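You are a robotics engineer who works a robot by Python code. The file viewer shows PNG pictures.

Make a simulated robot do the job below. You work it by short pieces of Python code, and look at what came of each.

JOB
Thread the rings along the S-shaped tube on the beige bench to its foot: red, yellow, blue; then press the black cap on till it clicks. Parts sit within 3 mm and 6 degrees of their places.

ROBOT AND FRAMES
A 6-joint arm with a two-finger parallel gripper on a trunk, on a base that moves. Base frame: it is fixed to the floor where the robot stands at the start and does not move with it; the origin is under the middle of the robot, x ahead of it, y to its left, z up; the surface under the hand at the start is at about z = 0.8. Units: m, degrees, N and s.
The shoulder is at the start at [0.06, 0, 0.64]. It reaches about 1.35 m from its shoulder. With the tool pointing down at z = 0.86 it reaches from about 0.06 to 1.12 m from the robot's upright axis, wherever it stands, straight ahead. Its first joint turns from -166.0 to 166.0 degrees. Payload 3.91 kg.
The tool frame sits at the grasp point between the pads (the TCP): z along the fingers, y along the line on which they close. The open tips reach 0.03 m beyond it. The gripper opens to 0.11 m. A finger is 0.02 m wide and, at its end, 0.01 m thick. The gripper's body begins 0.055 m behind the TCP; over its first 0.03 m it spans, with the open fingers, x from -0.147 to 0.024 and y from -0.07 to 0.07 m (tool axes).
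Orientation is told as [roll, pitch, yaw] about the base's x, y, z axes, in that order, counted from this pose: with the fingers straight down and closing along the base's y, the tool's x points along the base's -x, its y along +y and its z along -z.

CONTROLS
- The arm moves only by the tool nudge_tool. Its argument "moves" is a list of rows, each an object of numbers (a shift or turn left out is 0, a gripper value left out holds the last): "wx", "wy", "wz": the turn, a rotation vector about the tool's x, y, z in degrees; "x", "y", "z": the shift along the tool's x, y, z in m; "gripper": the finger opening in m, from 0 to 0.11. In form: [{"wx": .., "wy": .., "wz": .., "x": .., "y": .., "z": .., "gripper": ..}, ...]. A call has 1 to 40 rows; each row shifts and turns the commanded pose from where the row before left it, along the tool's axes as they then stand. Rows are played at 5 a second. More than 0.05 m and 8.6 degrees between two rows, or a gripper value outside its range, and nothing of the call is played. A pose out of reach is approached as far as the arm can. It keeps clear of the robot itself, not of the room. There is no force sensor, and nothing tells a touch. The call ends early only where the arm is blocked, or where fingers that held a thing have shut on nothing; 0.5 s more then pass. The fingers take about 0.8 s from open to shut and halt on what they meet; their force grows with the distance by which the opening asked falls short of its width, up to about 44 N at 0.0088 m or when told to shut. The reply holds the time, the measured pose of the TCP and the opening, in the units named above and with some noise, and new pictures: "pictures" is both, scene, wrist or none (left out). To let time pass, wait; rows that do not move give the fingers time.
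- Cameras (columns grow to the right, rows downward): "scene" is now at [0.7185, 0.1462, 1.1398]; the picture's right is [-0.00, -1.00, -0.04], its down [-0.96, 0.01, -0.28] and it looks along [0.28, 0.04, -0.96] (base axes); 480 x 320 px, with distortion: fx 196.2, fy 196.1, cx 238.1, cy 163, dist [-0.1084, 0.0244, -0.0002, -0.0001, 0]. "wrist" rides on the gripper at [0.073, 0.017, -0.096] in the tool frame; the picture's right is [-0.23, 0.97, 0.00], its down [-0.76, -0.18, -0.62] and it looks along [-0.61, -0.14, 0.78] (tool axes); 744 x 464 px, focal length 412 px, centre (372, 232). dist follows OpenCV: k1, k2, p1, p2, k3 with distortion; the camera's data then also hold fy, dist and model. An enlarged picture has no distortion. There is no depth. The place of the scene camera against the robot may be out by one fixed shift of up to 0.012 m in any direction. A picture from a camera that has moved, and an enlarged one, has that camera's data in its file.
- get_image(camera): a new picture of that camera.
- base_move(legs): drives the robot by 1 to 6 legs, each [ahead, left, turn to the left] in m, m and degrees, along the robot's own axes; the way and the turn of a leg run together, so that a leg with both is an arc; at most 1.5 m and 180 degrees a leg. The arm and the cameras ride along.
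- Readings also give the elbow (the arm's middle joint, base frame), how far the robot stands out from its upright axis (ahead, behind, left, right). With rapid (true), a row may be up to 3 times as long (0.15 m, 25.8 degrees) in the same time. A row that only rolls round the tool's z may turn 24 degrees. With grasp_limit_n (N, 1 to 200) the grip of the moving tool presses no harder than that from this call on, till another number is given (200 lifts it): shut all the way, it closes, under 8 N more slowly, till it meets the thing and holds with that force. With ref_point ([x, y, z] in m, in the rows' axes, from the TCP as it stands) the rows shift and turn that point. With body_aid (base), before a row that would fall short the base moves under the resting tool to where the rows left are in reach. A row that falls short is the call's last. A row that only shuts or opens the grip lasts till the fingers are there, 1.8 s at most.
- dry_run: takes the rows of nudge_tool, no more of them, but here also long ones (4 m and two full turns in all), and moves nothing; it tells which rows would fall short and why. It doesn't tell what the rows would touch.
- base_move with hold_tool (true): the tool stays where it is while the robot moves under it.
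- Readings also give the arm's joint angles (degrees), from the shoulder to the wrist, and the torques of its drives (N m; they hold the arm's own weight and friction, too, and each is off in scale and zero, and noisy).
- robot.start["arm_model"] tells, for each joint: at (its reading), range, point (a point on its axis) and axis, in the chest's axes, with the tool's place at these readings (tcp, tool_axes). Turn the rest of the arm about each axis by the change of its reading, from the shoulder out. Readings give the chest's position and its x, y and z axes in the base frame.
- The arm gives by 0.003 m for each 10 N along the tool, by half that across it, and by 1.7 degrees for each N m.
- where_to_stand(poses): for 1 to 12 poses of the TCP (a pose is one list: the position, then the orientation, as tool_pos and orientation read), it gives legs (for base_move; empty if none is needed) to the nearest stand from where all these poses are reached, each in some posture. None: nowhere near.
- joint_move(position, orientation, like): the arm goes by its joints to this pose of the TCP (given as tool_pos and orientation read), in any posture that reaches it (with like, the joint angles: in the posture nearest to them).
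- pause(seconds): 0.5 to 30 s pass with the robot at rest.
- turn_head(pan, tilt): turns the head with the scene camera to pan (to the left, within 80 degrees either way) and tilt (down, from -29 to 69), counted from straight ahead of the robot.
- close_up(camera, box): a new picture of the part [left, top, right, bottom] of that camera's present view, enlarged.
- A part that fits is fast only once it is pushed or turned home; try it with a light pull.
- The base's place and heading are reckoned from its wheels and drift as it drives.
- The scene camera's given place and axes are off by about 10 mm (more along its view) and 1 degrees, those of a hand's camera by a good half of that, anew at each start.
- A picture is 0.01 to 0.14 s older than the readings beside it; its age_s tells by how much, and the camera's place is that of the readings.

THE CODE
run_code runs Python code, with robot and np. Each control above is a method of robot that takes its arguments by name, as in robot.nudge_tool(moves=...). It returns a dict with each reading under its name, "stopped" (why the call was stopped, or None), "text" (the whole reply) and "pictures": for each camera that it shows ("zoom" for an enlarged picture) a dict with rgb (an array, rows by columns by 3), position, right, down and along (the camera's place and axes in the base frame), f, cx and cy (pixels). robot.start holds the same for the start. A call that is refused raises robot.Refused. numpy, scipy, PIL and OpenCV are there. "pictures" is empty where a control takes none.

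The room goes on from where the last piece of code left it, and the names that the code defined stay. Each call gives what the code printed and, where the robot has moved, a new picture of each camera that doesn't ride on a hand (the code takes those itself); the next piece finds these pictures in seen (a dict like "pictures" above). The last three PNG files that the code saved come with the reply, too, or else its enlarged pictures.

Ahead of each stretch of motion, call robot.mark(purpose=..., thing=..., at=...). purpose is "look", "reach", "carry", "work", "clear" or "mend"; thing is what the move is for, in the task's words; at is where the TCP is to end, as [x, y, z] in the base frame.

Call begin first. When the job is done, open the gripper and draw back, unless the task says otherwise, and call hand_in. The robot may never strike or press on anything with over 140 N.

Request:
begin()

```text
The code runs in /workdir/runs/start0.
time_s: 0.0
tool_pos: [0.5768, 0.1406, 1.1152]
orientation: [0.0, 0.1, 0.0]
grip_width: 0.1101
joint angles: [-15.4, -5.4, 0.0, 91.0, 0.0, 94.3, 15.4]
joint torques: [0.88, -22.39, -0.04, -20.22, 0.12, -0.05, 0.04]
elbow: [0.049, -0.0018, 1.2334]
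robot x, y, heading: [0.0013, -0.0029, 0.2]
stands out: [0.726, 0.305, 0.305, 0.305]
chest position: [0.0618, 0.0016, 0.6395]
chest axes: [[1.0, 0.0, -0.0025], [0.0, 1.0, -0.0004], [0.0025, 0.0004, 1.0]]
head pan, tilt: [2.6, -16.3]
at 0 s; pictures: scene
```

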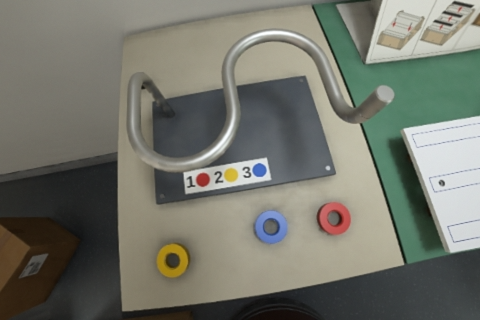

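```python
import json
from PIL import Image
s=robot.start
for k,v in s.items():
    if k not in('pictures','text'): print(k,v)
print(s['text'])
for k,p in s['pictures'].items():
    print(k,{a:b for a,b in p.items() if a!='rgb'})
w=robot.get_image(camera='wrist')
p=w['pictures']['wrist']; print({a:b for a,b in p.items() if a!='rgb'})
Image.fromarray(p['rgb']).save('w0.png')
sc=robot.get_image(camera='scene')['pictures']['scene']
Image.fromarray(sc['rgb']).resize((1440,960),Image.LANCZOS).save('s0.png')
```

```text
stopped None
time_s 0.0
tool_pos [0.5768, 0.1406, 1.1152]
orientation [0.0, 0.1, 0.0]
grip_width 0.1101
joint angles [-15.4, -5.4, 0.0, 91.0, 0.0, 94.3, 15.4]
joint torques [0.88, -22.39, -0.04, -20.22, 0.12, -0.05, 0.04]
elbow [0.049, -0.0018, 1.2334]
robot x, y, heading [0.0013, -0.0029, 0.2]
stands out [0.726, 0.305, 0.305, 0.305]
chest position [0.0618, 0.0016, 0.6395]
chest axes [[1.0, 0.0, -0.0025], [0.0, 1.0, -0.0004], [0.0025, 0.0004, 1.0]]
head pan, tilt [2.6, -16.3]
arm_model {'at': [-15.36, -5.38, 0.0, 91.02, -0.02, 94.29, 15.36], 'range': [[-164.0, 164.0], [-84.0, 118.0], [0.0, 0.0], [2.0, 147.0], [-164.0, 164.0], [-115.0, 115.0], [-172.0, 172.0]], 'point': [[-0.0012, -0.0002, -0.1493], [-0.0016, -0.0003, 0.0007], [-0.0181, -0.0048, 0.1777], [-0.0123, -0.0031, 0.5952], [0.1525, 0.0422, 0.655], [0.5102, 0.1405, 0.6843], [0.5105, 0.1405, 0.6143]], 'axis': [[0.0025, 0.0004, -1.0], [-0.2648, 0.9643, -0.0003], [0.0, 0.0, 0.0], [-0.2648, 0.9643, -0.0003], [0.9613, 0.264, 0.0786], [-0.2648, 0.9643, -0.0006], [0.0038, 0.0004, -1.0]], 'slides': [False, False, False, False, False, False, False], 'tcp': [0.511, 0.1405, 0.4793], 'tool_axes': [[-1.0, 0.0001, -0.0038], [0.0001, 1.0, 0.0004], [0.0038, 0.0004, -1.0]]}
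time_s: 0.0
tool_pos: [0.5768, 0.1406, 1.1152]
orientation: [0.0, 0.1, 0.0]
grip_width: 0.1101
joint angles: [-15.4, -5.4, 0.0, 91.0, 0.0, 94.3, 15.4]
joint torques: [0.88, -22.39, -0.04, -20.22, 0.12, -0.05, 0.04]
elbow: [0.049, -0.0018, 1.2334]
robot x, y, heading: [0.0013, -0.0029, 0.2]
stands out: [0.726, 0.305, 0.305, 0.305]
chest position: [0.0618, 0.0016, 0.6395]
chest axes: [[1.0, 0.0, -0.0025], [0.0, 1.0, -0.0004], [0.0025, 0.0004, 1.0]]
head pan, tilt: [2.6, -16.3]
scene {'position': array([0.7185, 0.1462, 1.1398]), 'right': array([-2.00e-04, -9.99e-01, -4.48e-02]), 'down': array([-0.9601,  0.0127, -0.2792]), 'along': array([ 0.2795,  0.0429, -0.9592]), 'f': 196.2, 'cx': 238.1, 'cy': 163.0, 'fy': 196.1, 'dist': array([-1.084e-01,  2.440e-02, -2.000e-04, -1.000e-04,  0.000e+00]), 'model': 'radial', 'age_s': 0.102}
wrist {'position': array([0.5037, 0.1581, 1.211 ]), 'right': array([ 2.281e-01,  9.736e-01, -9.000e-04]), 'down': array([ 0.7629, -0.1782,  0.6214]), 'along': array([ 0.6049, -0.1425, -0.7835]), 'f': 411.9, 'cx': 372.0, 'cy': 232.0, 'age_s': 0.111}
{'position': array([0.5037, 0.1581, 1.211 ]), 'right': array([ 2.281e-01,  9.736e-01, -9.000e-04]), 'down': array([ 0.7629, -0.1782,  0.6214]), 'along': array([ 0.6049, -0.1425, -0.7835]), 'f': 411.9, 'cx': 372.0, 'cy': 232.0, 'age_s': 0.111}
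at 0 s; pictures: w0.png, s0.png
```

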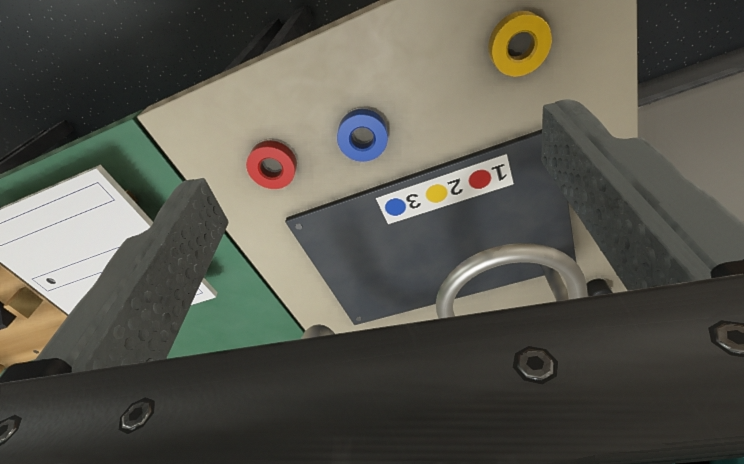

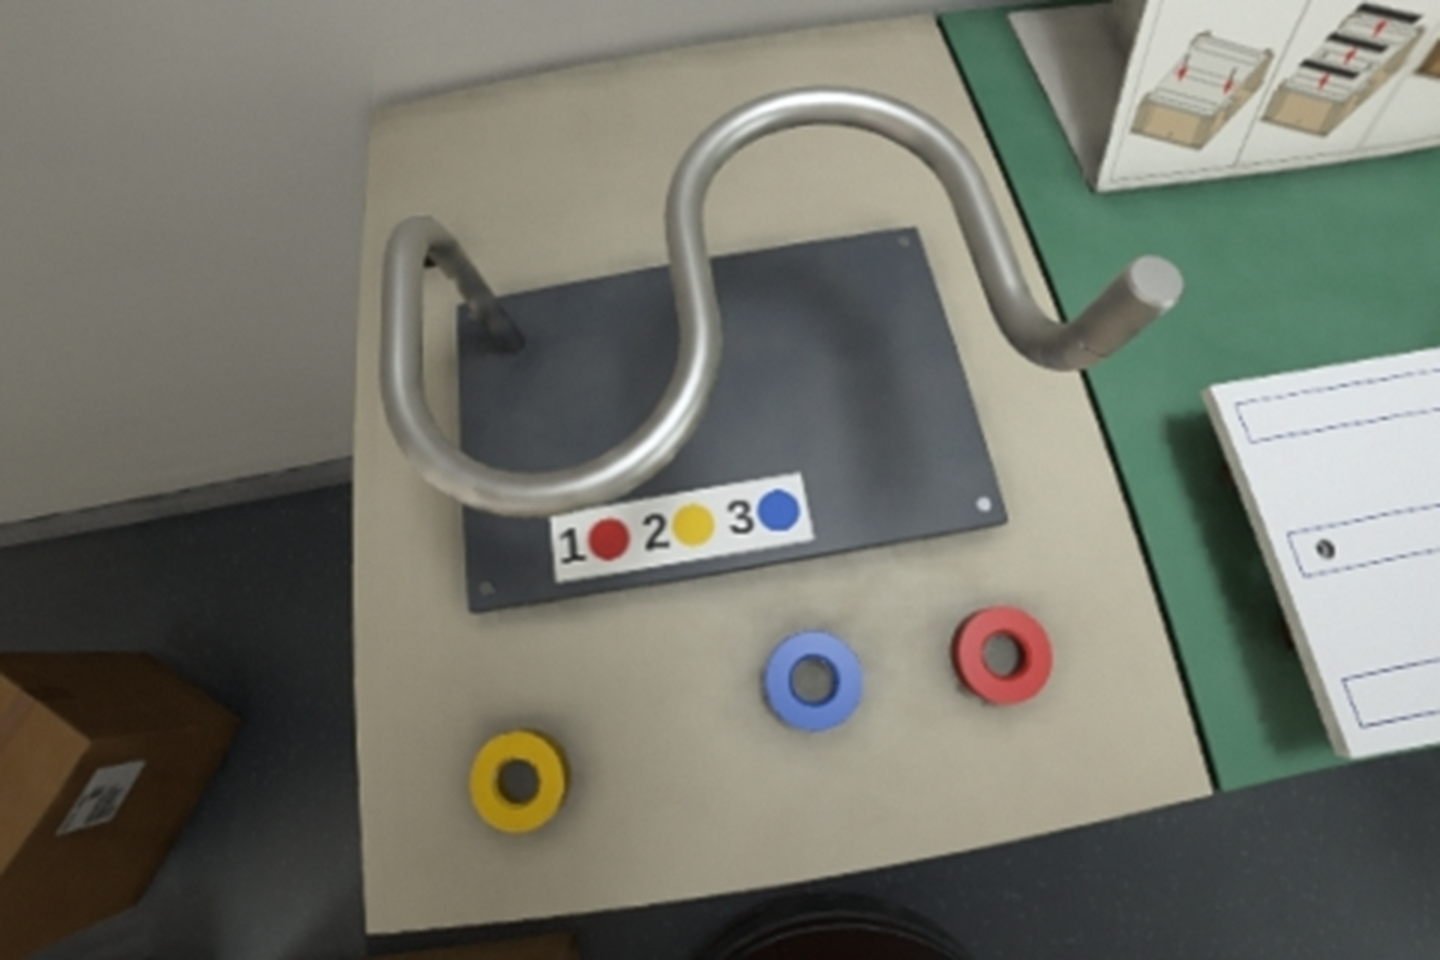

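```python
def info(p): return {a:(np.round(b,4).tolist() if isinstance(b,np.ndarray) else b) for a,b in p.items() if a!='rgb'}
def zoom(cam,box,name=None):
    r=robot.close_up(camera=cam,box=box)
    p=r['pictures']['zoom']
    if name: Image.fromarray(p['rgb']).save(name)
    return p
W0=p; S0=sc
z1=zoom('scene',[110,55,200,135],'z1.png'); print(z1['rgb'].shape,info(z1))
z2=zoom('scene',[310,70,410,140],'z2.png'); print(z2['rgb'].shape,info(z2))
z3=zoom('wrist',[420,200,660,340],'z3.png'); print(z3['rgb'].shape,info(z3))
```

```text
(320, 480, 3) {'position': [0.7185, 0.1462, 1.1398], 'right': [-0.0002, -0.999, -0.0448], 'down': [-0.9601, 0.0127, -0.2792], 'along': [0.2795, 0.0429, -0.9592], 'f': 709.7, 'cx': 559.4, 'cy': 421.8, 'age_s': 0.102}
(320, 480, 3) {'position': [0.7185, 0.1462, 1.1398], 'right': [-0.0002, -0.999, -0.0448], 'down': [-0.9601, 0.0127, -0.2792], 'along': [0.2795, 0.0429, -0.9592], 'f': 790.3, 'cx': -289.9, 'cy': 414.0, 'age_s': 0.102}
(464, 744, 3) {'position': [0.5037, 0.1581, 1.211], 'right': [0.2281, 0.9736, -0.0009], 'down': [0.7629, -0.1782, 0.6214], 'along': [0.6049, -0.1425, -0.7835], 'f': 1276.9, 'cx': -148.8, 'cy': 114.2, 'age_s': 0.111}
at 0 s; pictures: z1.png, z2.png, z3.png
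```

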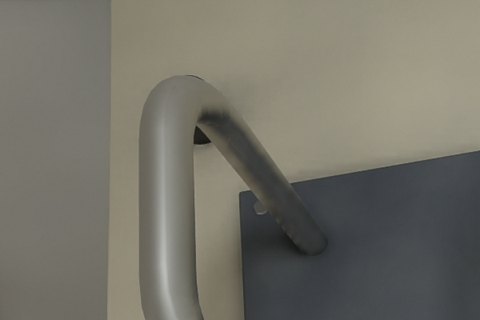

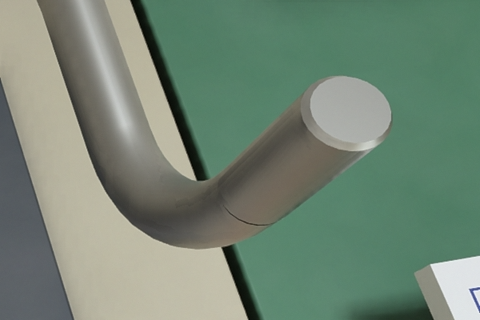

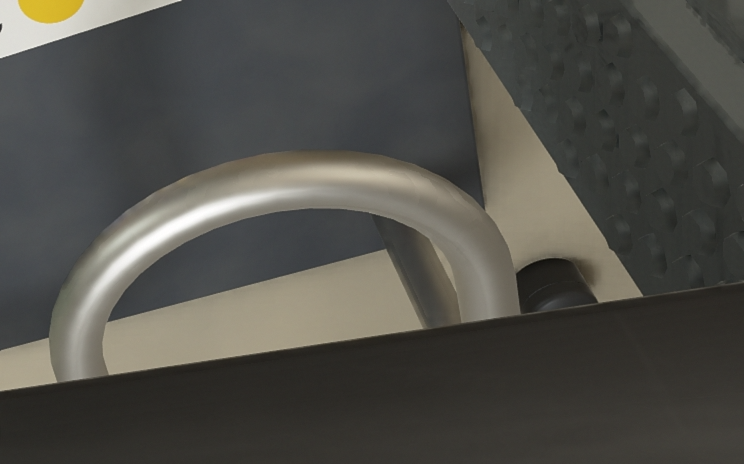

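```python
import cv2
from scipy.spatial.transform import Rotation as Rot
def ray(p,u,v):
    if 'dist' in p and p.get('dist') is not None:
        K=np.array([[p['f'],0,p['cx']],[0,p.get('fy',p['f']),p['cy']],[0,0,1]])
        xy=cv2.undistortPointsIter(np.array([[[u,v]]],float),K,np.array(p['dist']),None,None,(cv2.TERM_CRITERIA_COUNT|cv2.TERM_CRITERIA_EPS,100,1e-10))[0,0]
    else: xy=[(u-p['cx'])/p['f'],(v-p['cy'])/p['f']]
    d=np.array(p['right'])*xy[0]+np.array(p['down'])*xy[1]+np.array(p['along'])
    return np.array(p['position'],float),d/np.linalg.norm(d)
def proj(p,X):
    X=np.atleast_2d(X)-np.array(p['position'])
    z=X@np.array(p['along']); x=X@np.array(p['right'])/z; y=X@np.array(p['down'])/z
    if p.get('dist') is not None:
        k1,k2,p1,p2,k3=p['dist']; r2=x*x+y*y; s=1+k1*r2+k2*r2**2+k3*r2**3
        x,y=x*s+2*p1*x*y+p2*(r2+2*x*x), y*s+p1*(r2+2*y*y)+2*p2*x*y
    return np.stack([p['f']*x+p['cx'],p.get('fy',p['f'])*y+p['cy']],1)
def onz(p,u,v,z):
    o,d=ray(p,u,v); return o+d*(z-o[2])/d[2]
def tri(rs):
    A=np.zeros((3,3));b=np.zeros(3)
    for o,d in rs:
        M=np.eye(3)-np.outer(d,d);A+=M;b+=M@o
    X=np.linalg.solve(A,b)
    return X,[np.linalg.norm(np.cross(X-o,d)) for o,d in rs]
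np.set_printoptions(precision=4,suppress=True,linewidth=160)
pairs={'red':((1004/3,655/3),(271,165)),'blue':((814/3,681/3),(362,136)),'yel':((517/3,782/3),(521,45)),
'dotr':((608/3,539/3),(480,179)),'doty':((693/3,525/3),(436.5,193)),'dotb':((778/3,510/3),(395,207)),'screw':((983/3,504/3),(298,226)),'screw2':((904/3,241/3),(357,319))}
for k,(a,b) in pairs.items():
    print(k,tri([ray(S0,a[0]-.33,a[1]-.33),ray(W0,*b)]))
za=zoom('scene',[120,10,300,180],'z1.png')
zb=zoom('scene',[220,10,400,150],'z2.png')
zc=zoom('wrist',[230,90,410,200],'z3.png')
```

```text
red (array([ 0.7187, -0.0189,  0.7626]), [np.float64(0.0014556471423981992), np.float64(0.0014556471423981727)])
blue (array([0.7054, 0.1007, 0.7667]), [np.float64(0.0021908995951154817), np.float64(0.002190899595115536)])
yel (array([0.645 , 0.2799, 0.7709]), [np.float64(0.0017466418211995074), np.float64(0.001746641821199481)])
dotr (array([0.7935, 0.2297, 0.7704]), [np.float64(0.0024290843323949637), np.float64(0.0024290843323949)])
doty (array([0.803 , 0.1747, 0.7681]), [np.float64(0.0025639271204861746), np.float64(0.002563927120486169)])
dotb (array([0.813 , 0.1191, 0.7666]), [np.float64(0.002843996731767946), np.float64(0.0028439967317678864)])
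screw (array([ 0.8173, -0.0185,  0.7603]), [np.float64(0.0023269155263186147), np.float64(0.002326915526318649)])
screw2 (array([1.0414, 0.008 , 0.747 ]), [np.float64(0.0030628798345010925), np.float64(0.003062879834501024)])
at 0 s; pictures: z1.png, z2.png, z3.png
```

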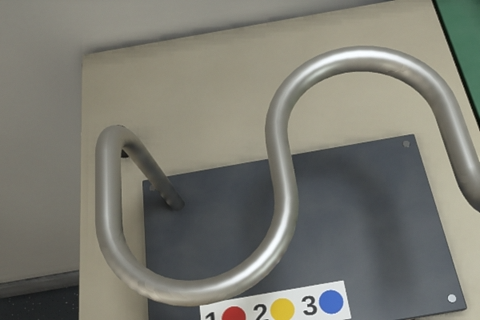

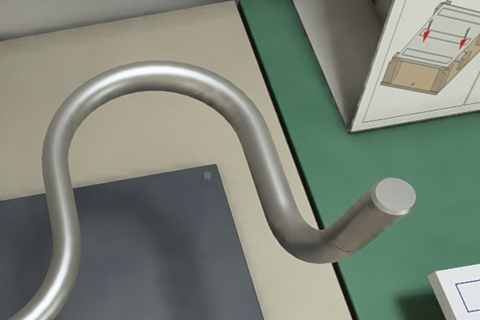

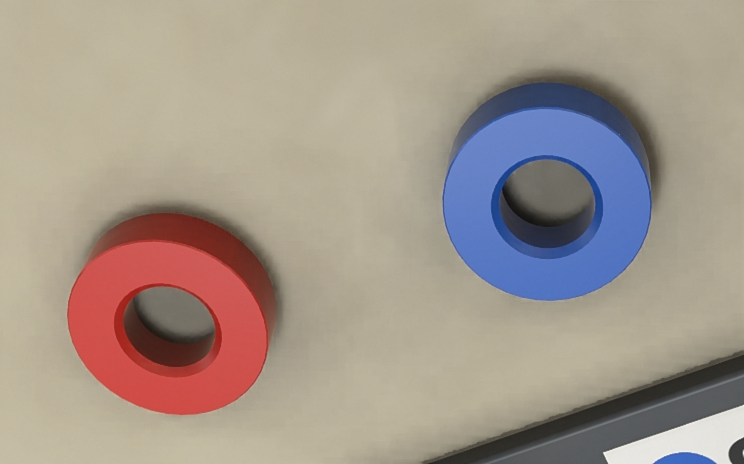

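```python
pts=[(412,235),(402,280),(400,330),(401,385),(418,440),(460,478),(530,497),(600,483),(660,443),(693,390),(700,330),(692,270),(685,215),(700,160),(750,120),(820,104),(890,120),(945,155),(975,205),(995,260),(1015,310),(1050,345)]
for z in (0.92,):
    P=np.array([onz(S0,u/3-.33,v/3-.33,z) for u,v in pts]); print(P)
print('foot',onz(z1,312,243,0.76))
print('plate',[onz(S0,u/3-.33,v/3-.33,0.76) for u,v in [(470,611),(1006,520),(917,228),(458,306)]])
print('table',[onz(S0,u/3-.33,v/3-.33,0.75) for u,v in [(366,933),(1212,793),(936,15),(373,110)]])
for z in (0.97,0.98,0.99,1.0,1.02): print('tip',onz(z2,350,110,z), onz(z2,255,195,z-0.04))
for z in (0.9,0.92,0.94):
    print(z,np.array([onz(z3,u,v,z) for u,v in [(78,350),(110,270),(200,205),(320,180),(430,205),(485,290)]]))
print('cap',onz(z3,555,285,0.75),onz(z1,200,125,0.75))
```

```text
[[0.9134 0.3034 0.92  ]
 [0.8874 0.3035 0.92  ]
 [0.8601 0.2993 0.92  ]
 [0.8322 0.2937 0.92  ]
 [0.8061 0.2815 0.92  ]
 [0.789  0.2604 0.92  ]
 [0.7806 0.2299 0.92  ]
 [0.786  0.2017 0.92  ]
 [0.8025 0.1782 0.92  ]
 [0.8256 0.1652 0.92  ]
 [0.8538 0.1625 0.92  ]
 [0.8848 0.1664 0.92  ]
 [0.9158 0.1701 0.92  ]
 [0.9495 0.1634 0.92  ]
 [0.9753 0.1386 0.92  ]
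 [0.9855 0.1029 0.92  ]
 [0.9738 0.0687 0.92  ]
 [0.9504 0.0444 0.92  ]
 [0.9195 0.0346 0.92  ]
 [0.8883 0.0304 0.92  ]
 [0.8622 0.0258 0.92  ]
 [0.845  0.0133 0.92  ]]
foot [0.9453 0.3149 0.76  ]
plate [array([0.7479, 0.3256, 0.76  ]), array([ 0.8058, -0.0304,  0.76  ]), array([1.0424, 0.0038, 0.76  ]), array([0.9822, 0.3651, 0.76  ])]
table [array([0.5454, 0.3829, 0.75  ]), array([ 0.6286, -0.1501,  0.75  ]), array([ 1.3153, -0.0536,  0.75  ]), array([1.2223, 0.4974, 0.75  ])]
tip [ 0.8425 -0.0012  0.97  ] [ 0.8439 -0.0031  0.93  ]
tip [0.8352 0.0075 0.98  ] [0.8379 0.004  0.94  ]
tip [0.8279 0.0162 0.99  ] [0.8319 0.0112 0.95  ]
tip [0.8206 0.0249 1.    ] [0.8259 0.0183 0.96  ]
tip [0.806  0.0422 1.02  ] [0.814  0.0325 0.98  ]
0.9 [[0.8693 0.1569 0.9   ]
 [0.8307 0.1726 0.9   ]
 [0.8071 0.2047 0.9   ]
 [0.8048 0.2432 0.9   ]
 [0.8243 0.2784 0.9   ]
 [0.8703 0.2989 0.9   ]]
0.92 [[0.8458 0.157  0.92  ]
 [0.8096 0.1717 0.92  ]
 [0.7876 0.2017 0.92  ]
 [0.7855 0.2377 0.92  ]
 [0.8037 0.2707 0.92  ]
 [0.8467 0.2899 0.92  ]]
0.94 [[0.8223 0.1571 0.94  ]
 [0.7886 0.1708 0.94  ]
 [0.7681 0.1987 0.94  ]
 [0.7661 0.2323 0.94  ]
 [0.7831 0.2629 0.94  ]
 [0.8231 0.2808 0.94  ]]
cap [1.0514 0.4017 0.75  ] [1.0424 0.4046 0.75  ]
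at 0 s; pictures: none, as the robot has not moved
```

```python
from scipy.spatial.transform import Slerp
from scipy.optimize import least_squares
R0=np.diag([-1.,1,-1])
def Rof(o): return Rot.from_euler('xyz',o,degrees=True).as_matrix()@R0
def rpy(R): return Rot.from_matrix(R@R0).as_euler('xyz',degrees=True)
AM=s['arm_model']
ST={'p':np.array(s['tool_pos']),'R':Rof([0,0,0]),'last':s}
def fk(q,r=None,full=False):
    r=r or ST['last']
    T=np.eye(4);pts=[]
    for i in range(7):
        a=np.array(AM['axis'][i]);c=np.array(AM['point'][i])
        pts.append(T[:3,:3]@c+T[:3,3])
        if np.linalg.norm(a)<.5: continue
        Ri=Rot.from_rotvec(a/np.linalg.norm(a)*np.radians(q[i]-AM['at'][i])).as_matrix()
        M=np.eye(4);M[:3,:3]=Ri;M[:3,3]=c-Ri@c;T=T@M
    p=T[:3,:3]@np.array(AM['tcp'])+T[:3,3];R=T[:3,:3]@np.array(AM['tool_axes']).T
    C=np.array(r['chest axes']).T;c0=np.array(r['chest position'])
    if full: return C@p+c0,C@R,np.array(pts)@C.T+c0
    return C@p+c0,C@R
print(fk(s['joint angles'],full=True))
def rows_of(poses,grips=None):
    p,R=ST['p'],ST['R'];rows=[]
    for i,(p2,R2) in enumerate(poses):
        d=R.T@(p2-p);w=Rot.from_matrix(R.T@R2).as_rotvec(degrees=True)
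        r=dict(x=float(d[0]),y=float(d[1]),z=float(d[2]),wx=float(w[0]),wy=float(w[1]),wz=float(w[2]))
        if grips is not None and grips[i] is not None: r['gripper']=float(grips[i])
        rows.append(r);p,R=p2,R2
    return rows
def line(p2,R2,v=0.04,w=7.5,p1=None,R1=None):
    p1=ST['p'] if p1 is None else p1;R1=ST['R'] if R1 is None else R1
    p2=np.array(p2,float);rv=Rot.from_matrix(R1.T@R2).as_rotvec()
    n=int(np.ceil(max(np.linalg.norm(p2-p1)/v,np.degrees(np.linalg.norm(rv))/w,1)))
    return [(p1+(p2-p1)*t,R1@Rot.from_rotvec(rv*t).as_matrix()) for t in np.arange(1,n+1)/n]
def show(r):
    print('t',r['time_s'],'stopped',r['stopped'],'pos',r['tool_pos'],'ori',r['orientation'],'grip',r['grip_width'])
    e=np.array(r['tool_pos'])-ST['p']; ew=Rot.from_matrix(Rof(r['orientation'])@ST['R'].T).as_rotvec(degrees=True)
    print('   err mm',np.round(e*1000,1),'deg',np.round(ew,2),'q',r['joint angles'],'tau',r['joint torques'])
def play(poses,grips=None,**kw):
    r=robot.nudge_tool(moves=rows_of(poses,grips),**kw)
    ST['last']=r;ST['p'],ST['R']=poses[-1][0].copy(),poses[-1][1].copy()
    show(r)
    if r['stopped']:
        print(r['text']);ST['p']=np.array(r['tool_pos']);ST['R']=Rof(r['orientation'])
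    return r
VIEWS=[dict(scene=S0,wrist=W0,r=s)]
def snap(save=True):
    a=robot.get_image(camera='scene');b=robot.get_image(camera='wrist')
    v=dict(scene=a['pictures']['scene'],wrist=b['pictures']['wrist'],r=ST['last']);VIEWS.append(v)
    if save:
        Image.fromarray(v['wrist']['rgb']).save('w.png')
    return v
# keep sharp tiles of the start views for later fitting
def tiles(cam,boxes): return [robot.close_up(camera=cam,box=b)['pictures']['zoom'] for b in boxes]
VIEWS[0]['st']=tiles('scene',[[x,y,x+120,y+80] for y in (10,80,150,220) for x in (100,200,300)])
VIEWS[0]['wt']=tiles('wrist',[[x,y,x+248,y+155] for y in (0,100,200) for x in (220,400)])
print(w.keys())
robot.mark(purpose='reach',thing='red ring',at=[0.718,-0.02,0.785])
r=play(line([0.67,0.06,1.115],Rof([0,0,-15]),v=0.03))
v=snap();print(info(v['scene']));print(info(v['wrist']));print(r['text'])
```

```text
(array([0.5737, 0.1427, 1.1178]), array([[-1.    ,  0.0001,  0.0017],
       [ 0.0001,  1.    ,  0.0005],
       [-0.0017,  0.0005, -1.    ]]), array([[ 0.0602,  0.0013,  0.4902],
       [ 0.0602,  0.0013,  0.6402],
       [ 0.0441, -0.0032,  0.8172],
       [ 0.0508, -0.0013,  1.2347],
       [ 0.2157,  0.0441,  1.2942],
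       [ 0.5734,  0.1427,  1.3228],
       [ 0.5735,  0.1427,  1.2528]]))
dict_keys(['stopped', 'text', 'taken', 'pictures'])
t 1.6 stopped None pos [0.6681, 0.0607, 1.1154] ori [-0.1, 0.0, -15.0] grip 0.1101
   err mm [-1.9  0.7  0.4] deg [-0.1   0.03  0.  ] q [-5.7, 1.9, 0.0, 83.3, -0.1, 94.7, 20.8] tau [1.65, -29.12, 0.18, -19.87, 0.12, -0.03, 0.07]
{'position': [0.8064, 0.0285, 1.1404], 'right': [-0.2593, -0.9648, -0.0434], 'down': [-0.9236, 0.2609, -0.2809], 'along': [0.2823, -0.0327, -0.9588], 'f': 196.2, 'cx': 238.1, 'cy': 163.0, 'fy': 196.1, 'dist': [-0.1084, 0.0244, -0.0002, -0.0001, 0.0], 'model': 'radial', 'age_s': 0.095}
{'position': [0.6022, 0.0956, 1.2115], 'right': [0.472, 0.8816, -0.0012], 'down': [0.6896, -0.3683, 0.6236], 'along': [0.5493, -0.2952, -0.7817], 'f': 411.9, 'cx': 372.0, 'cy': 232.0, 'age_s': 0.104}
time_s: 1.6
tool_pos: [0.6681, 0.0607, 1.1154]
orientation: [-0.1, 0.0, -15.0]
grip_width: 0.1101
joint angles: [-5.7, 1.9, 0.0, 83.3, -0.1, 94.7, 20.8]
joint torques: [1.65, -29.12, 0.18, -19.87, 0.12, -0.03, 0.07]
elbow: [0.1249, 0.0062, 1.2332]
joints allow a turn about the tool's z of: [150.0, -190.0]
robot x, y, heading: [0.0013, -0.0029, 0.2]
stands out: [0.821, 0.305, 0.305, 0.305]
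chest position: [0.0621, 0.0014, 0.6395]
chest axes: [[1.0, 0.0, -0.003], [0.0, 1.0, -0.0002], [0.003, 0.0002, 1.0]]
head pan, tilt: [2.6, -16.3]
at 2 s; pictures: scene, w.png
```

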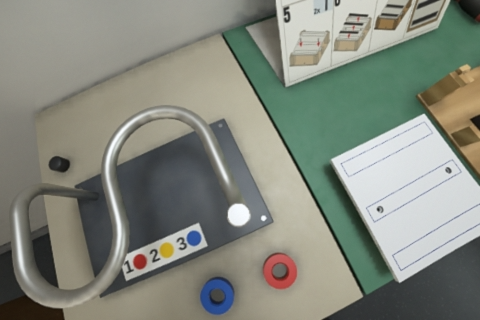

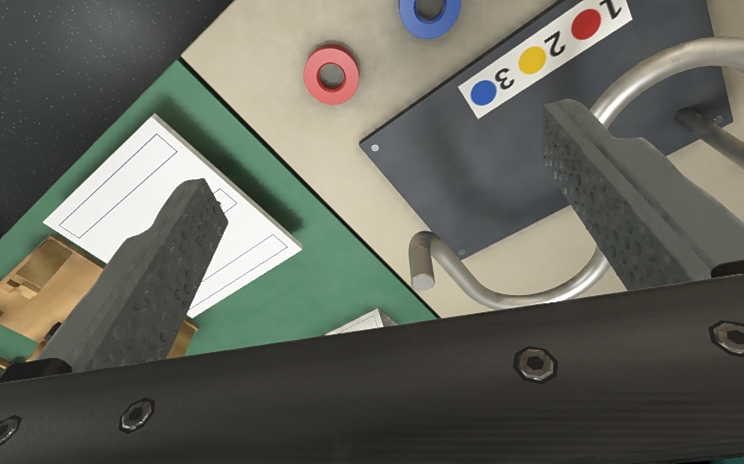

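```python
import time
def compose(ts,f,W,H):
    out=np.zeros((H,W,3),np.float32);wt=np.zeros((H,W),np.float32)
    for t in ts:
        k=f/t['f'];M=np.array([[k,0,W/2-k*t['cx']],[0,k,H/2-k*t['cy']]])
        h,w_=t['rgb'].shape[:2]
        m=np.minimum.outer(np.minimum(np.arange(h)+.5,h-.5-np.arange(h)),np.minimum(np.arange(w_)+.5,w_-.5-np.arange(w_))).astype(np.float32)
        m=np.clip(m-2,0,None)
        a=cv2.warpAffine(t['rgb'].astype(np.float32),M,(W,H),flags=cv2.INTER_CUBIC,borderMode=cv2.BORDER_REPLICATE)
        mm=cv2.warpAffine(m,M,(W,H))
        out+=a*mm[...,None];wt+=mm
    img=np.clip(out/np.maximum(wt,1e-6)[...,None],0,255).astype(np.uint8)
    p={k:ts[0][k] for k in('position','right','down','along')};p.update(rgb=img,f=f,cx=W/2,cy=H/2)
    return p
def mosaic(cam):
    if cam=='scene':
        ts=tiles(cam,[[x,y,x+135,y+90] for y in (0,77,153,230) for x in (0,115,230,345)]);return compose(ts,700,2100,1400)
    ts=tiles(cam,[[x,y,x+266,y+166] for y in (0,149) for x in (0,239,478)]+[[0,290,266,456],[239,290,505,456]]);return compose(ts,1150,2080,1300)
t0=time.time()
v['sm']=mosaic('scene'); v['wm']=mosaic('wrist'); print(time.time()-t0)
VIEWS[0]['sm']=compose(VIEWS[0]['st'],700,2100,1400);VIEWS[0]['wm']=compose(VIEWS[0]['wt'],1150,2080,1300)
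Image.fromarray(v['sm']['rgb']).save('a.png');Image.fromarray(v['wm']['rgb']).save('b.png');Image.fromarray(VIEWS[0]['sm']['rgb']).save('c.png')
```

```text
13.391333103179932
at 2 s; pictures: none, as the robot has not moved
```

View /workdir/runs/start0/a.png

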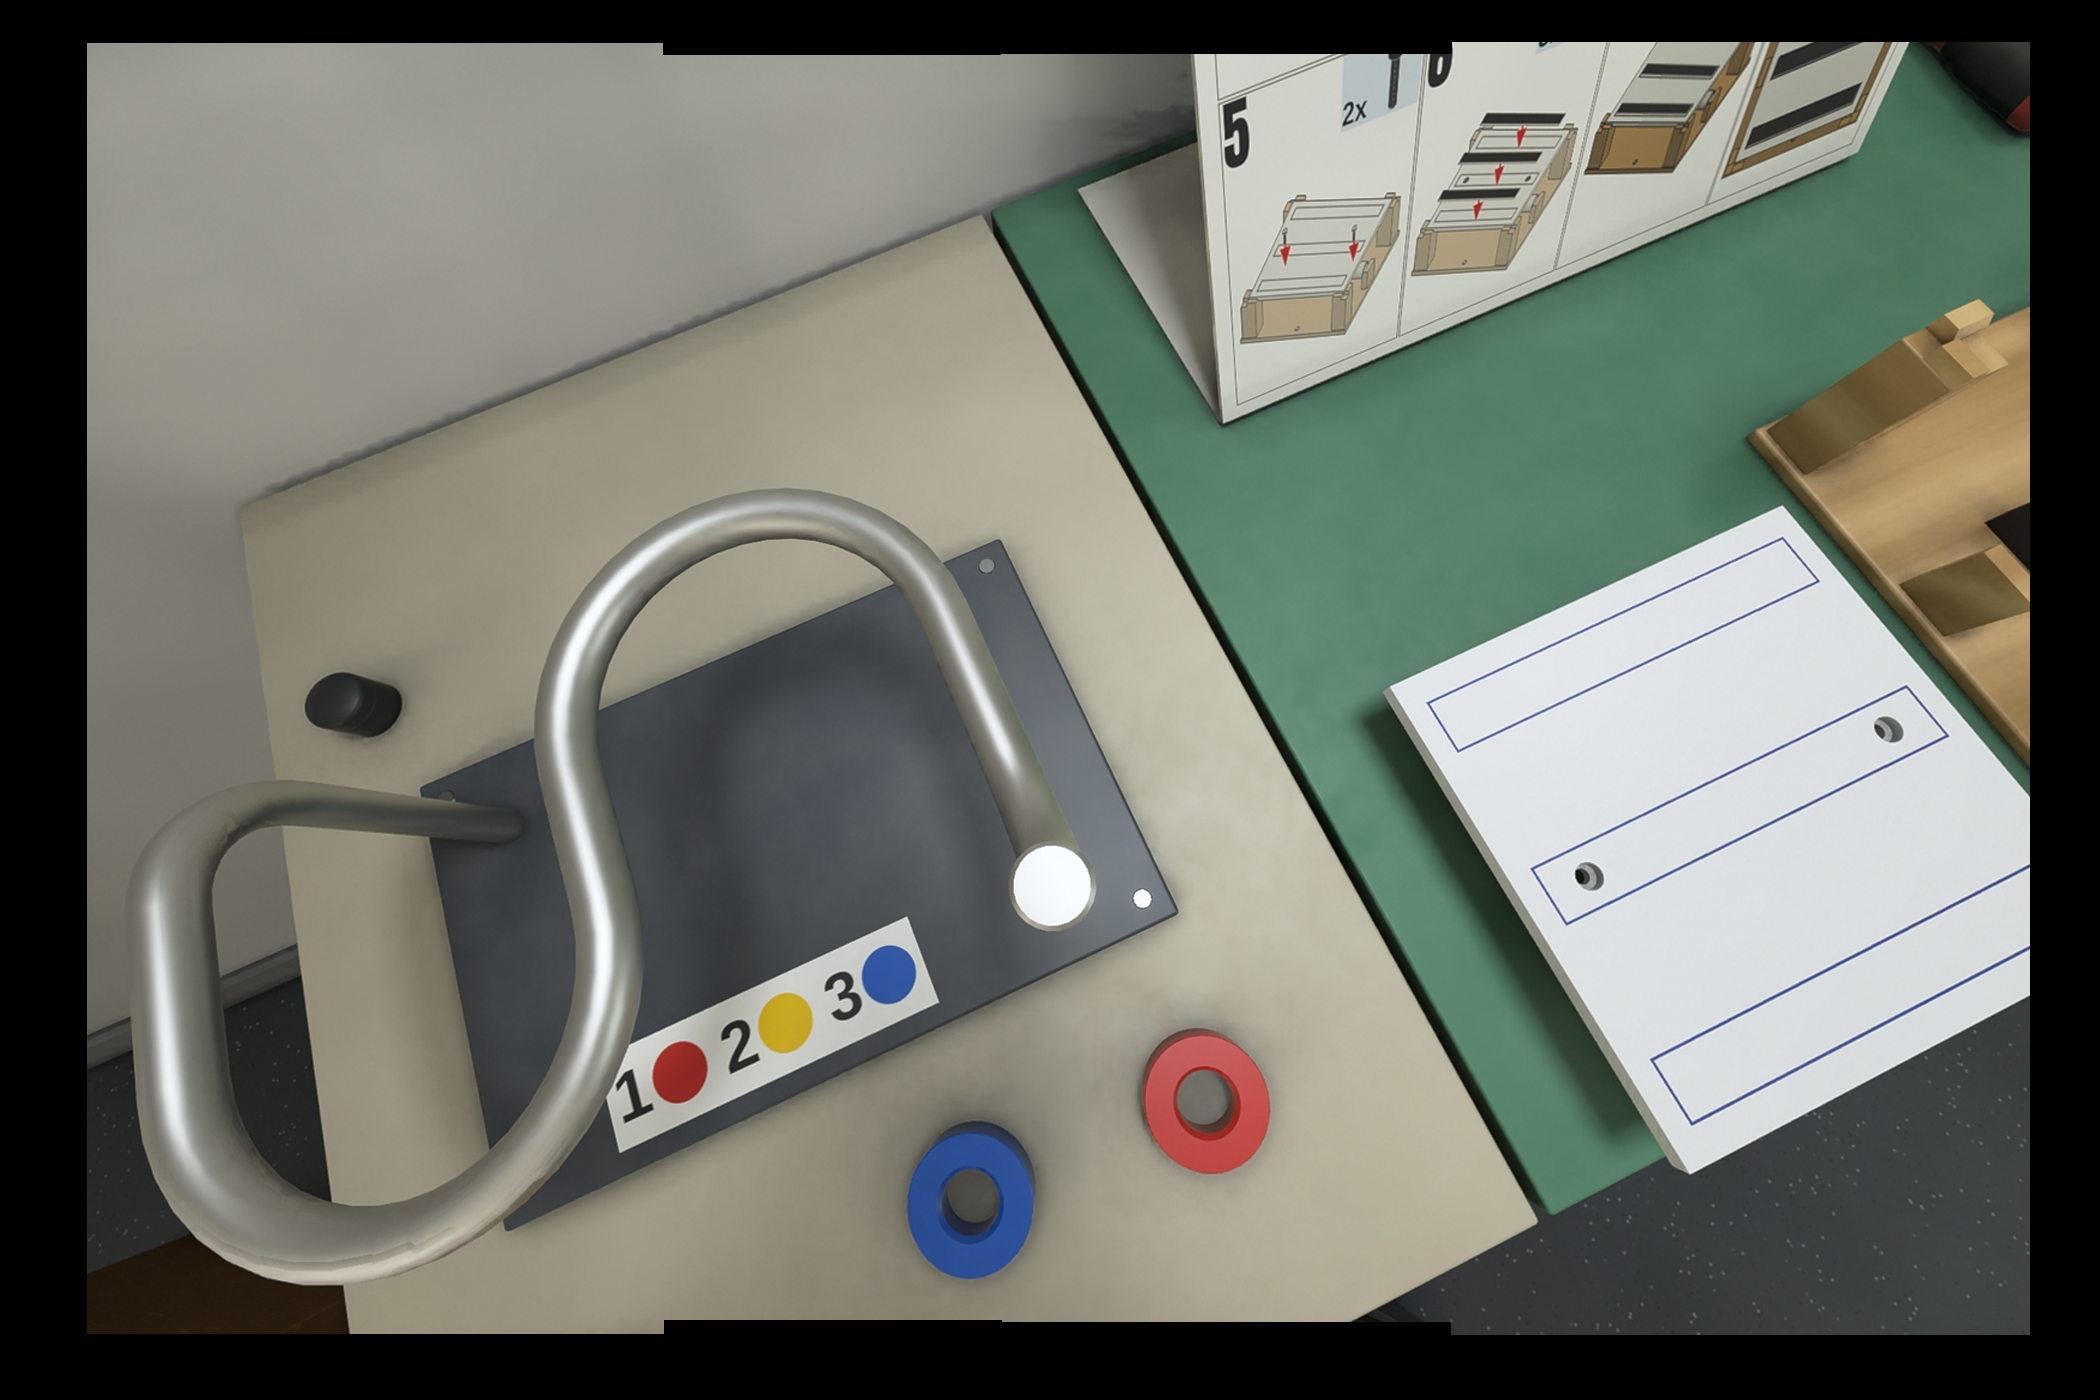

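View /workdir/runs/start0/b.png

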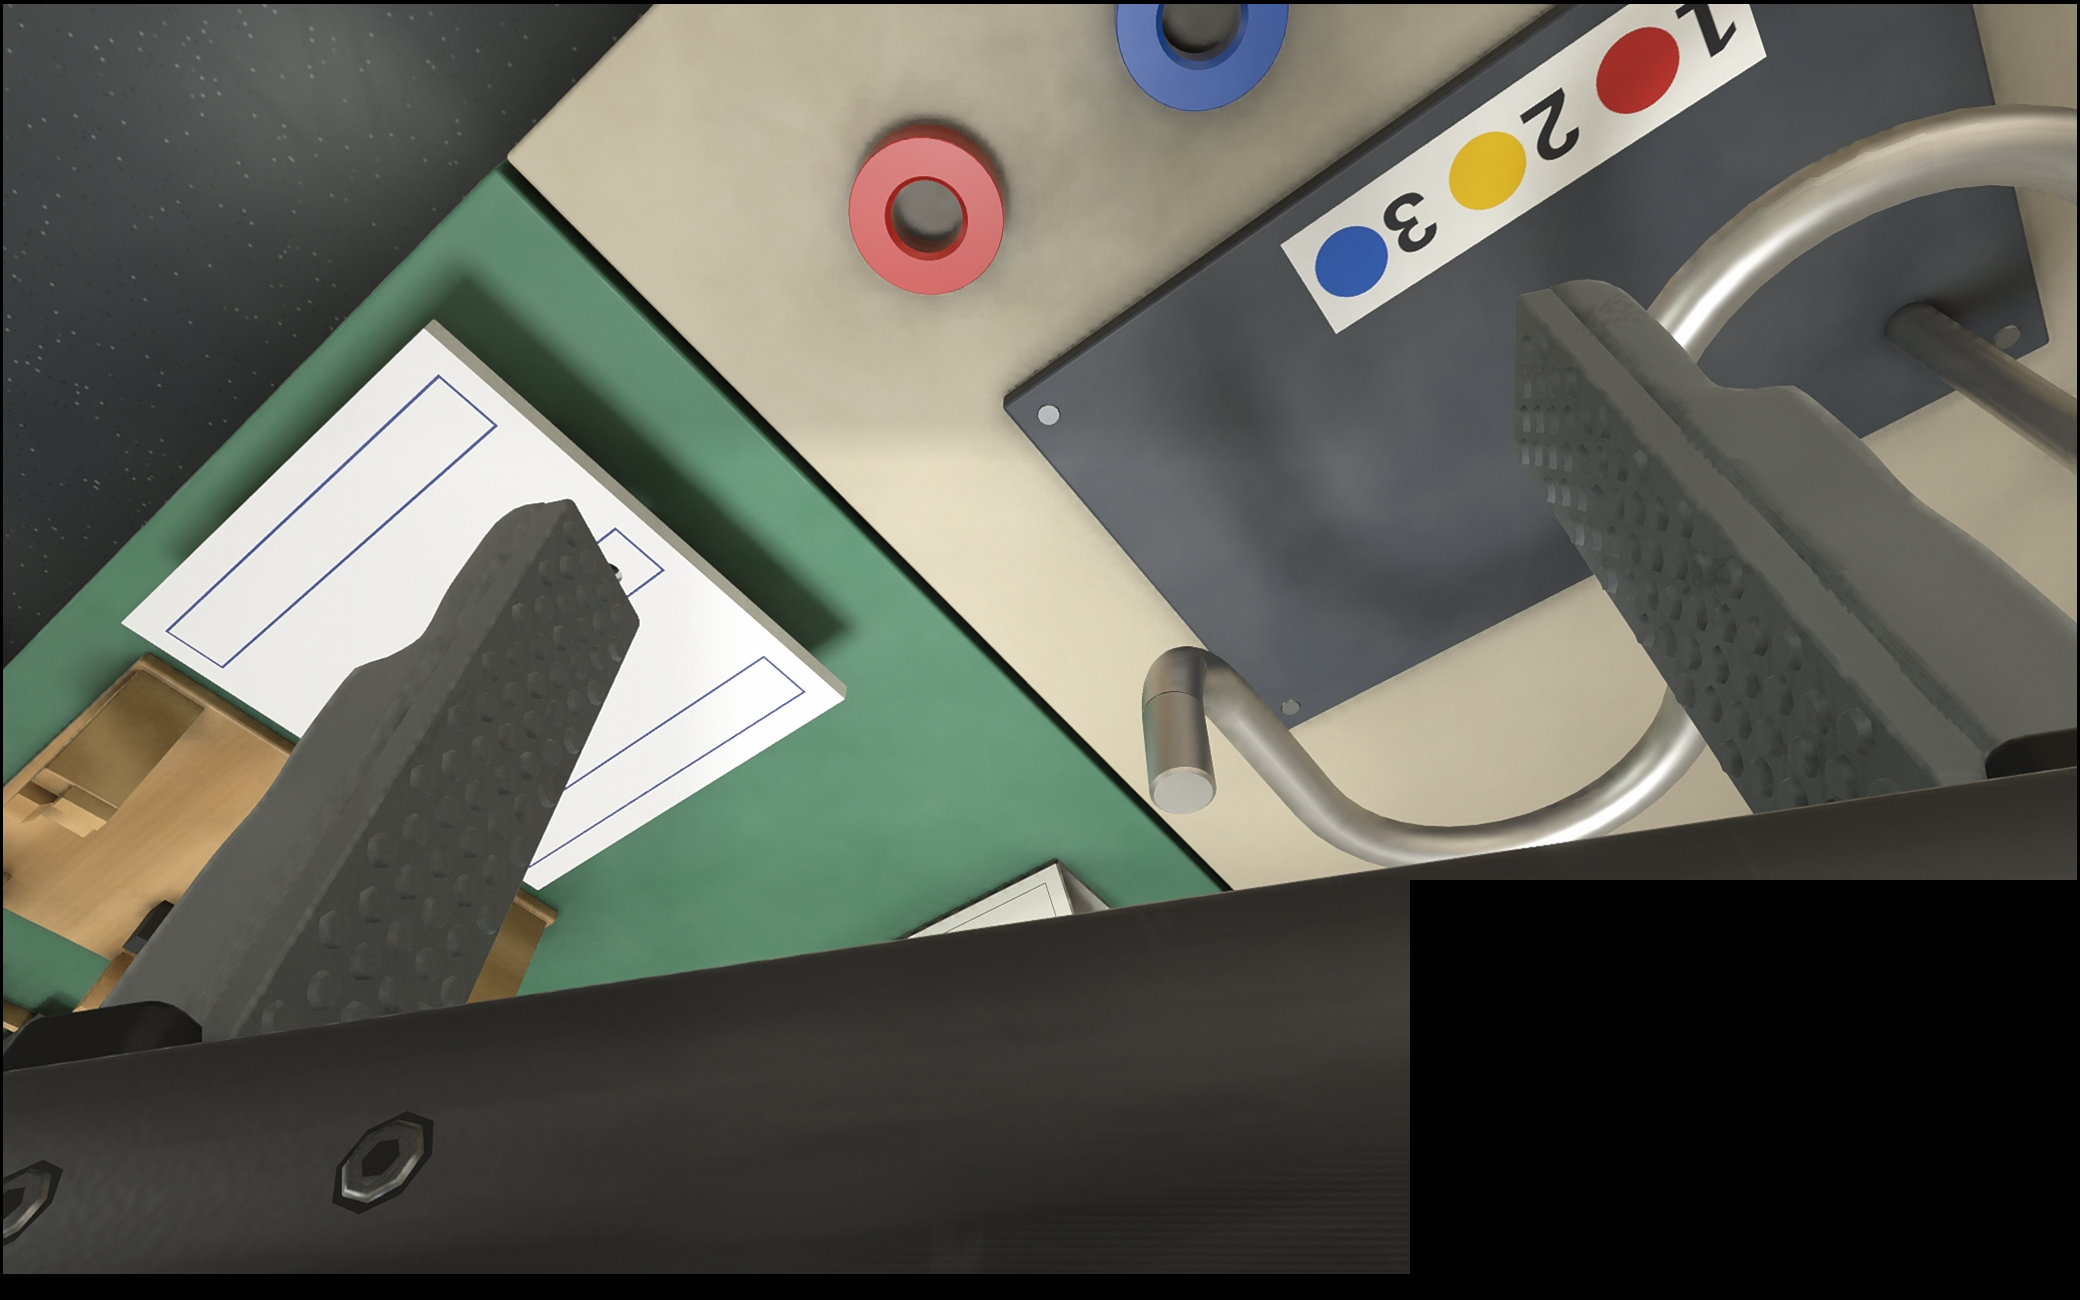

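View /workdir/runs/start0/c.png

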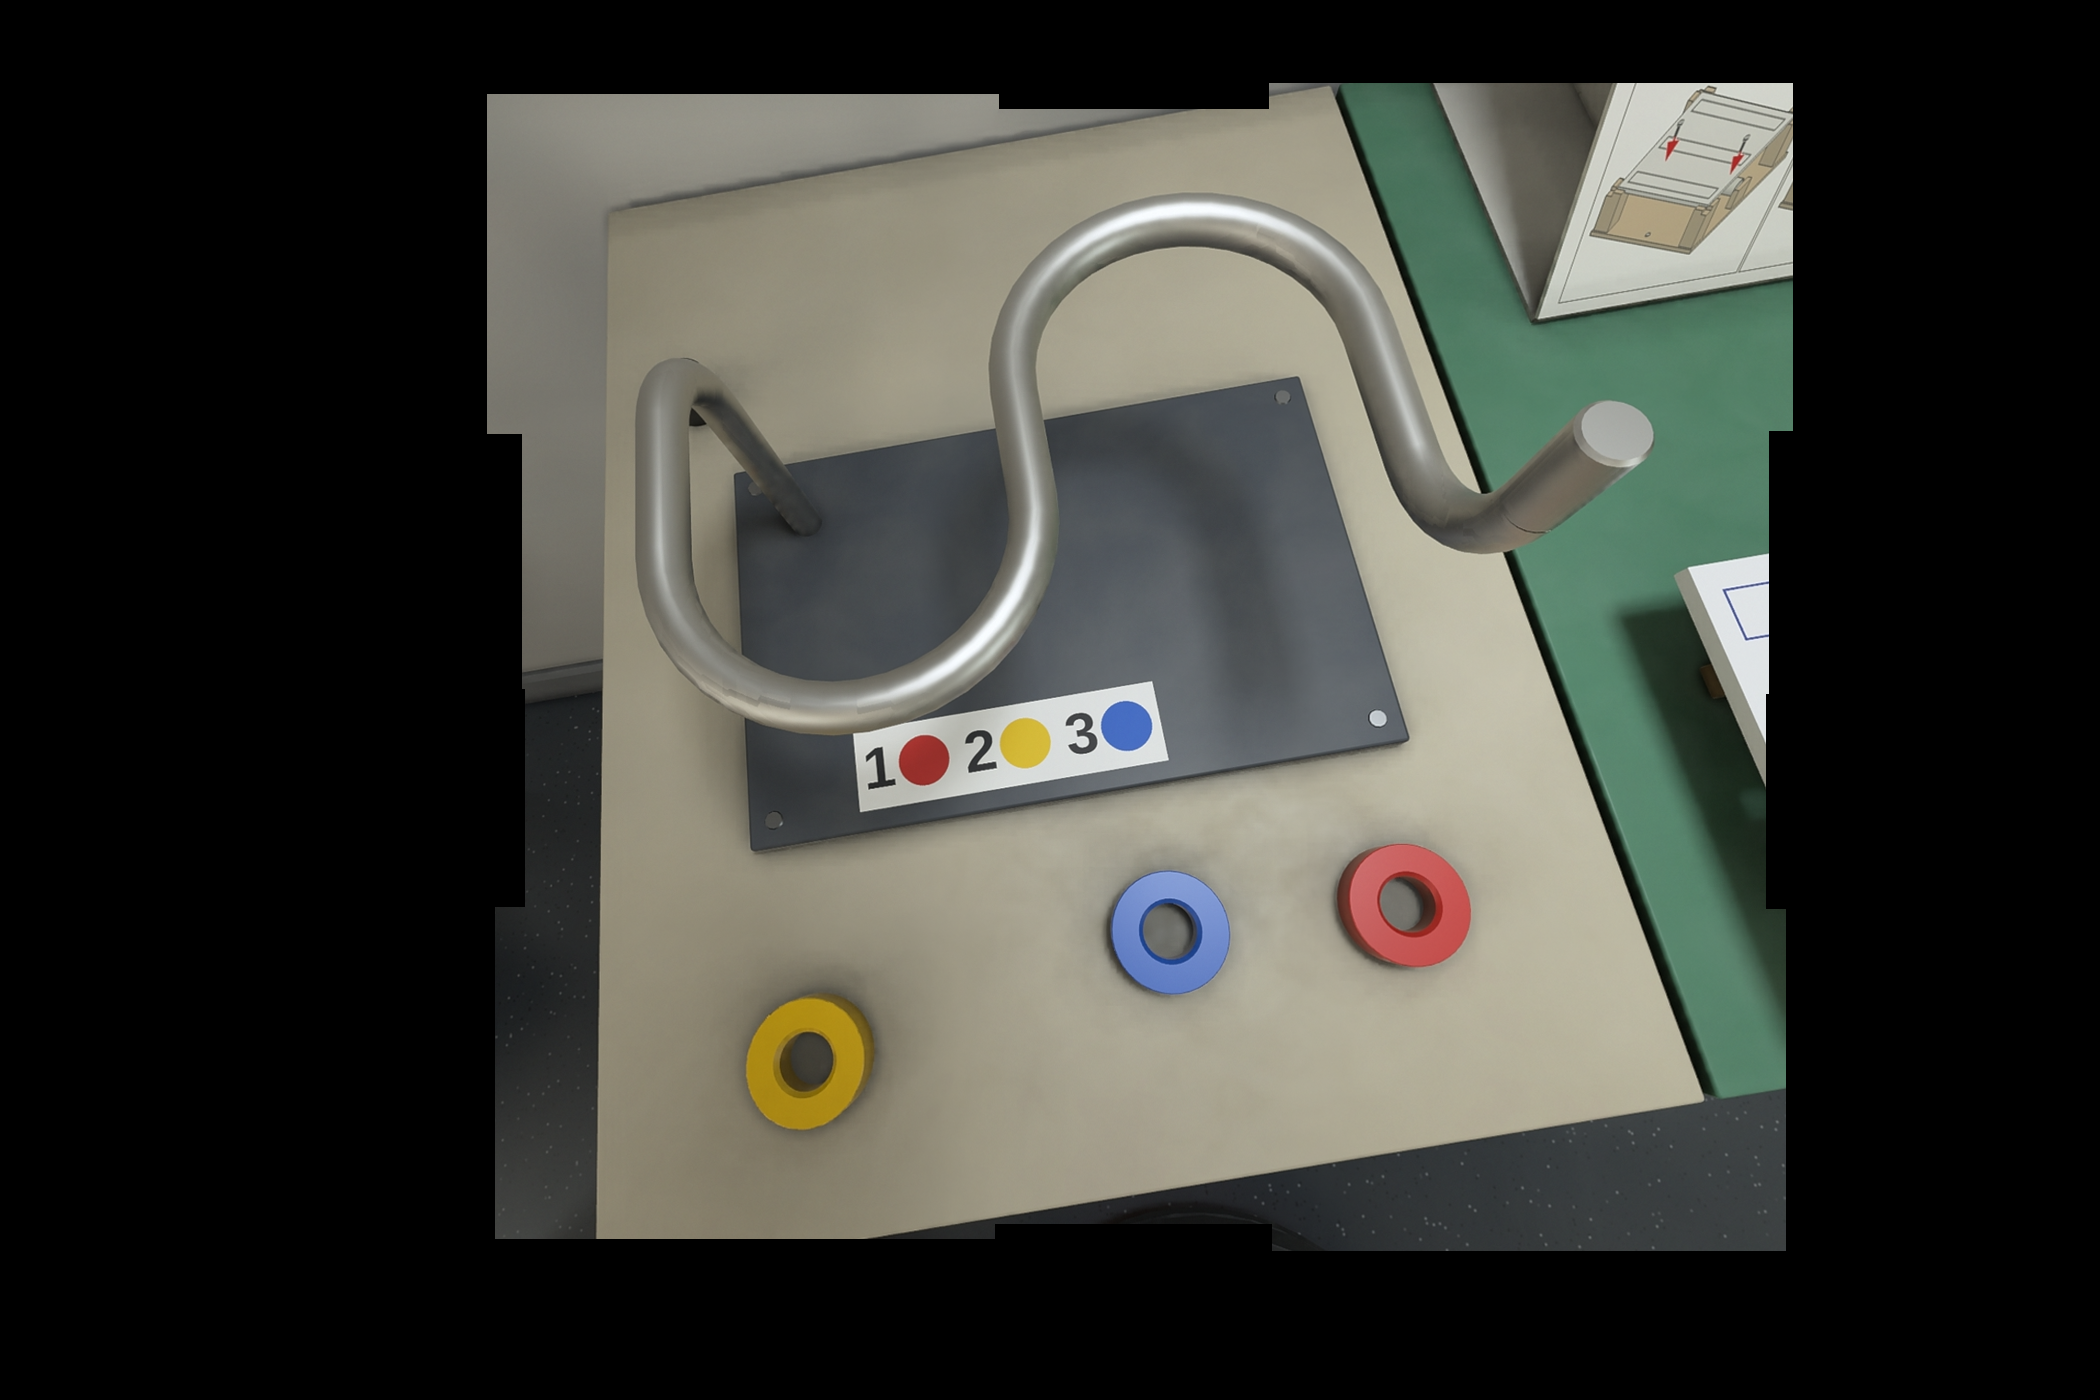

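```python
Image.fromarray(VIEWS[0]['wm']['rgb']).save('a.png')
```

```text
at 2 s; pictures: none, as the robot has not moved
```

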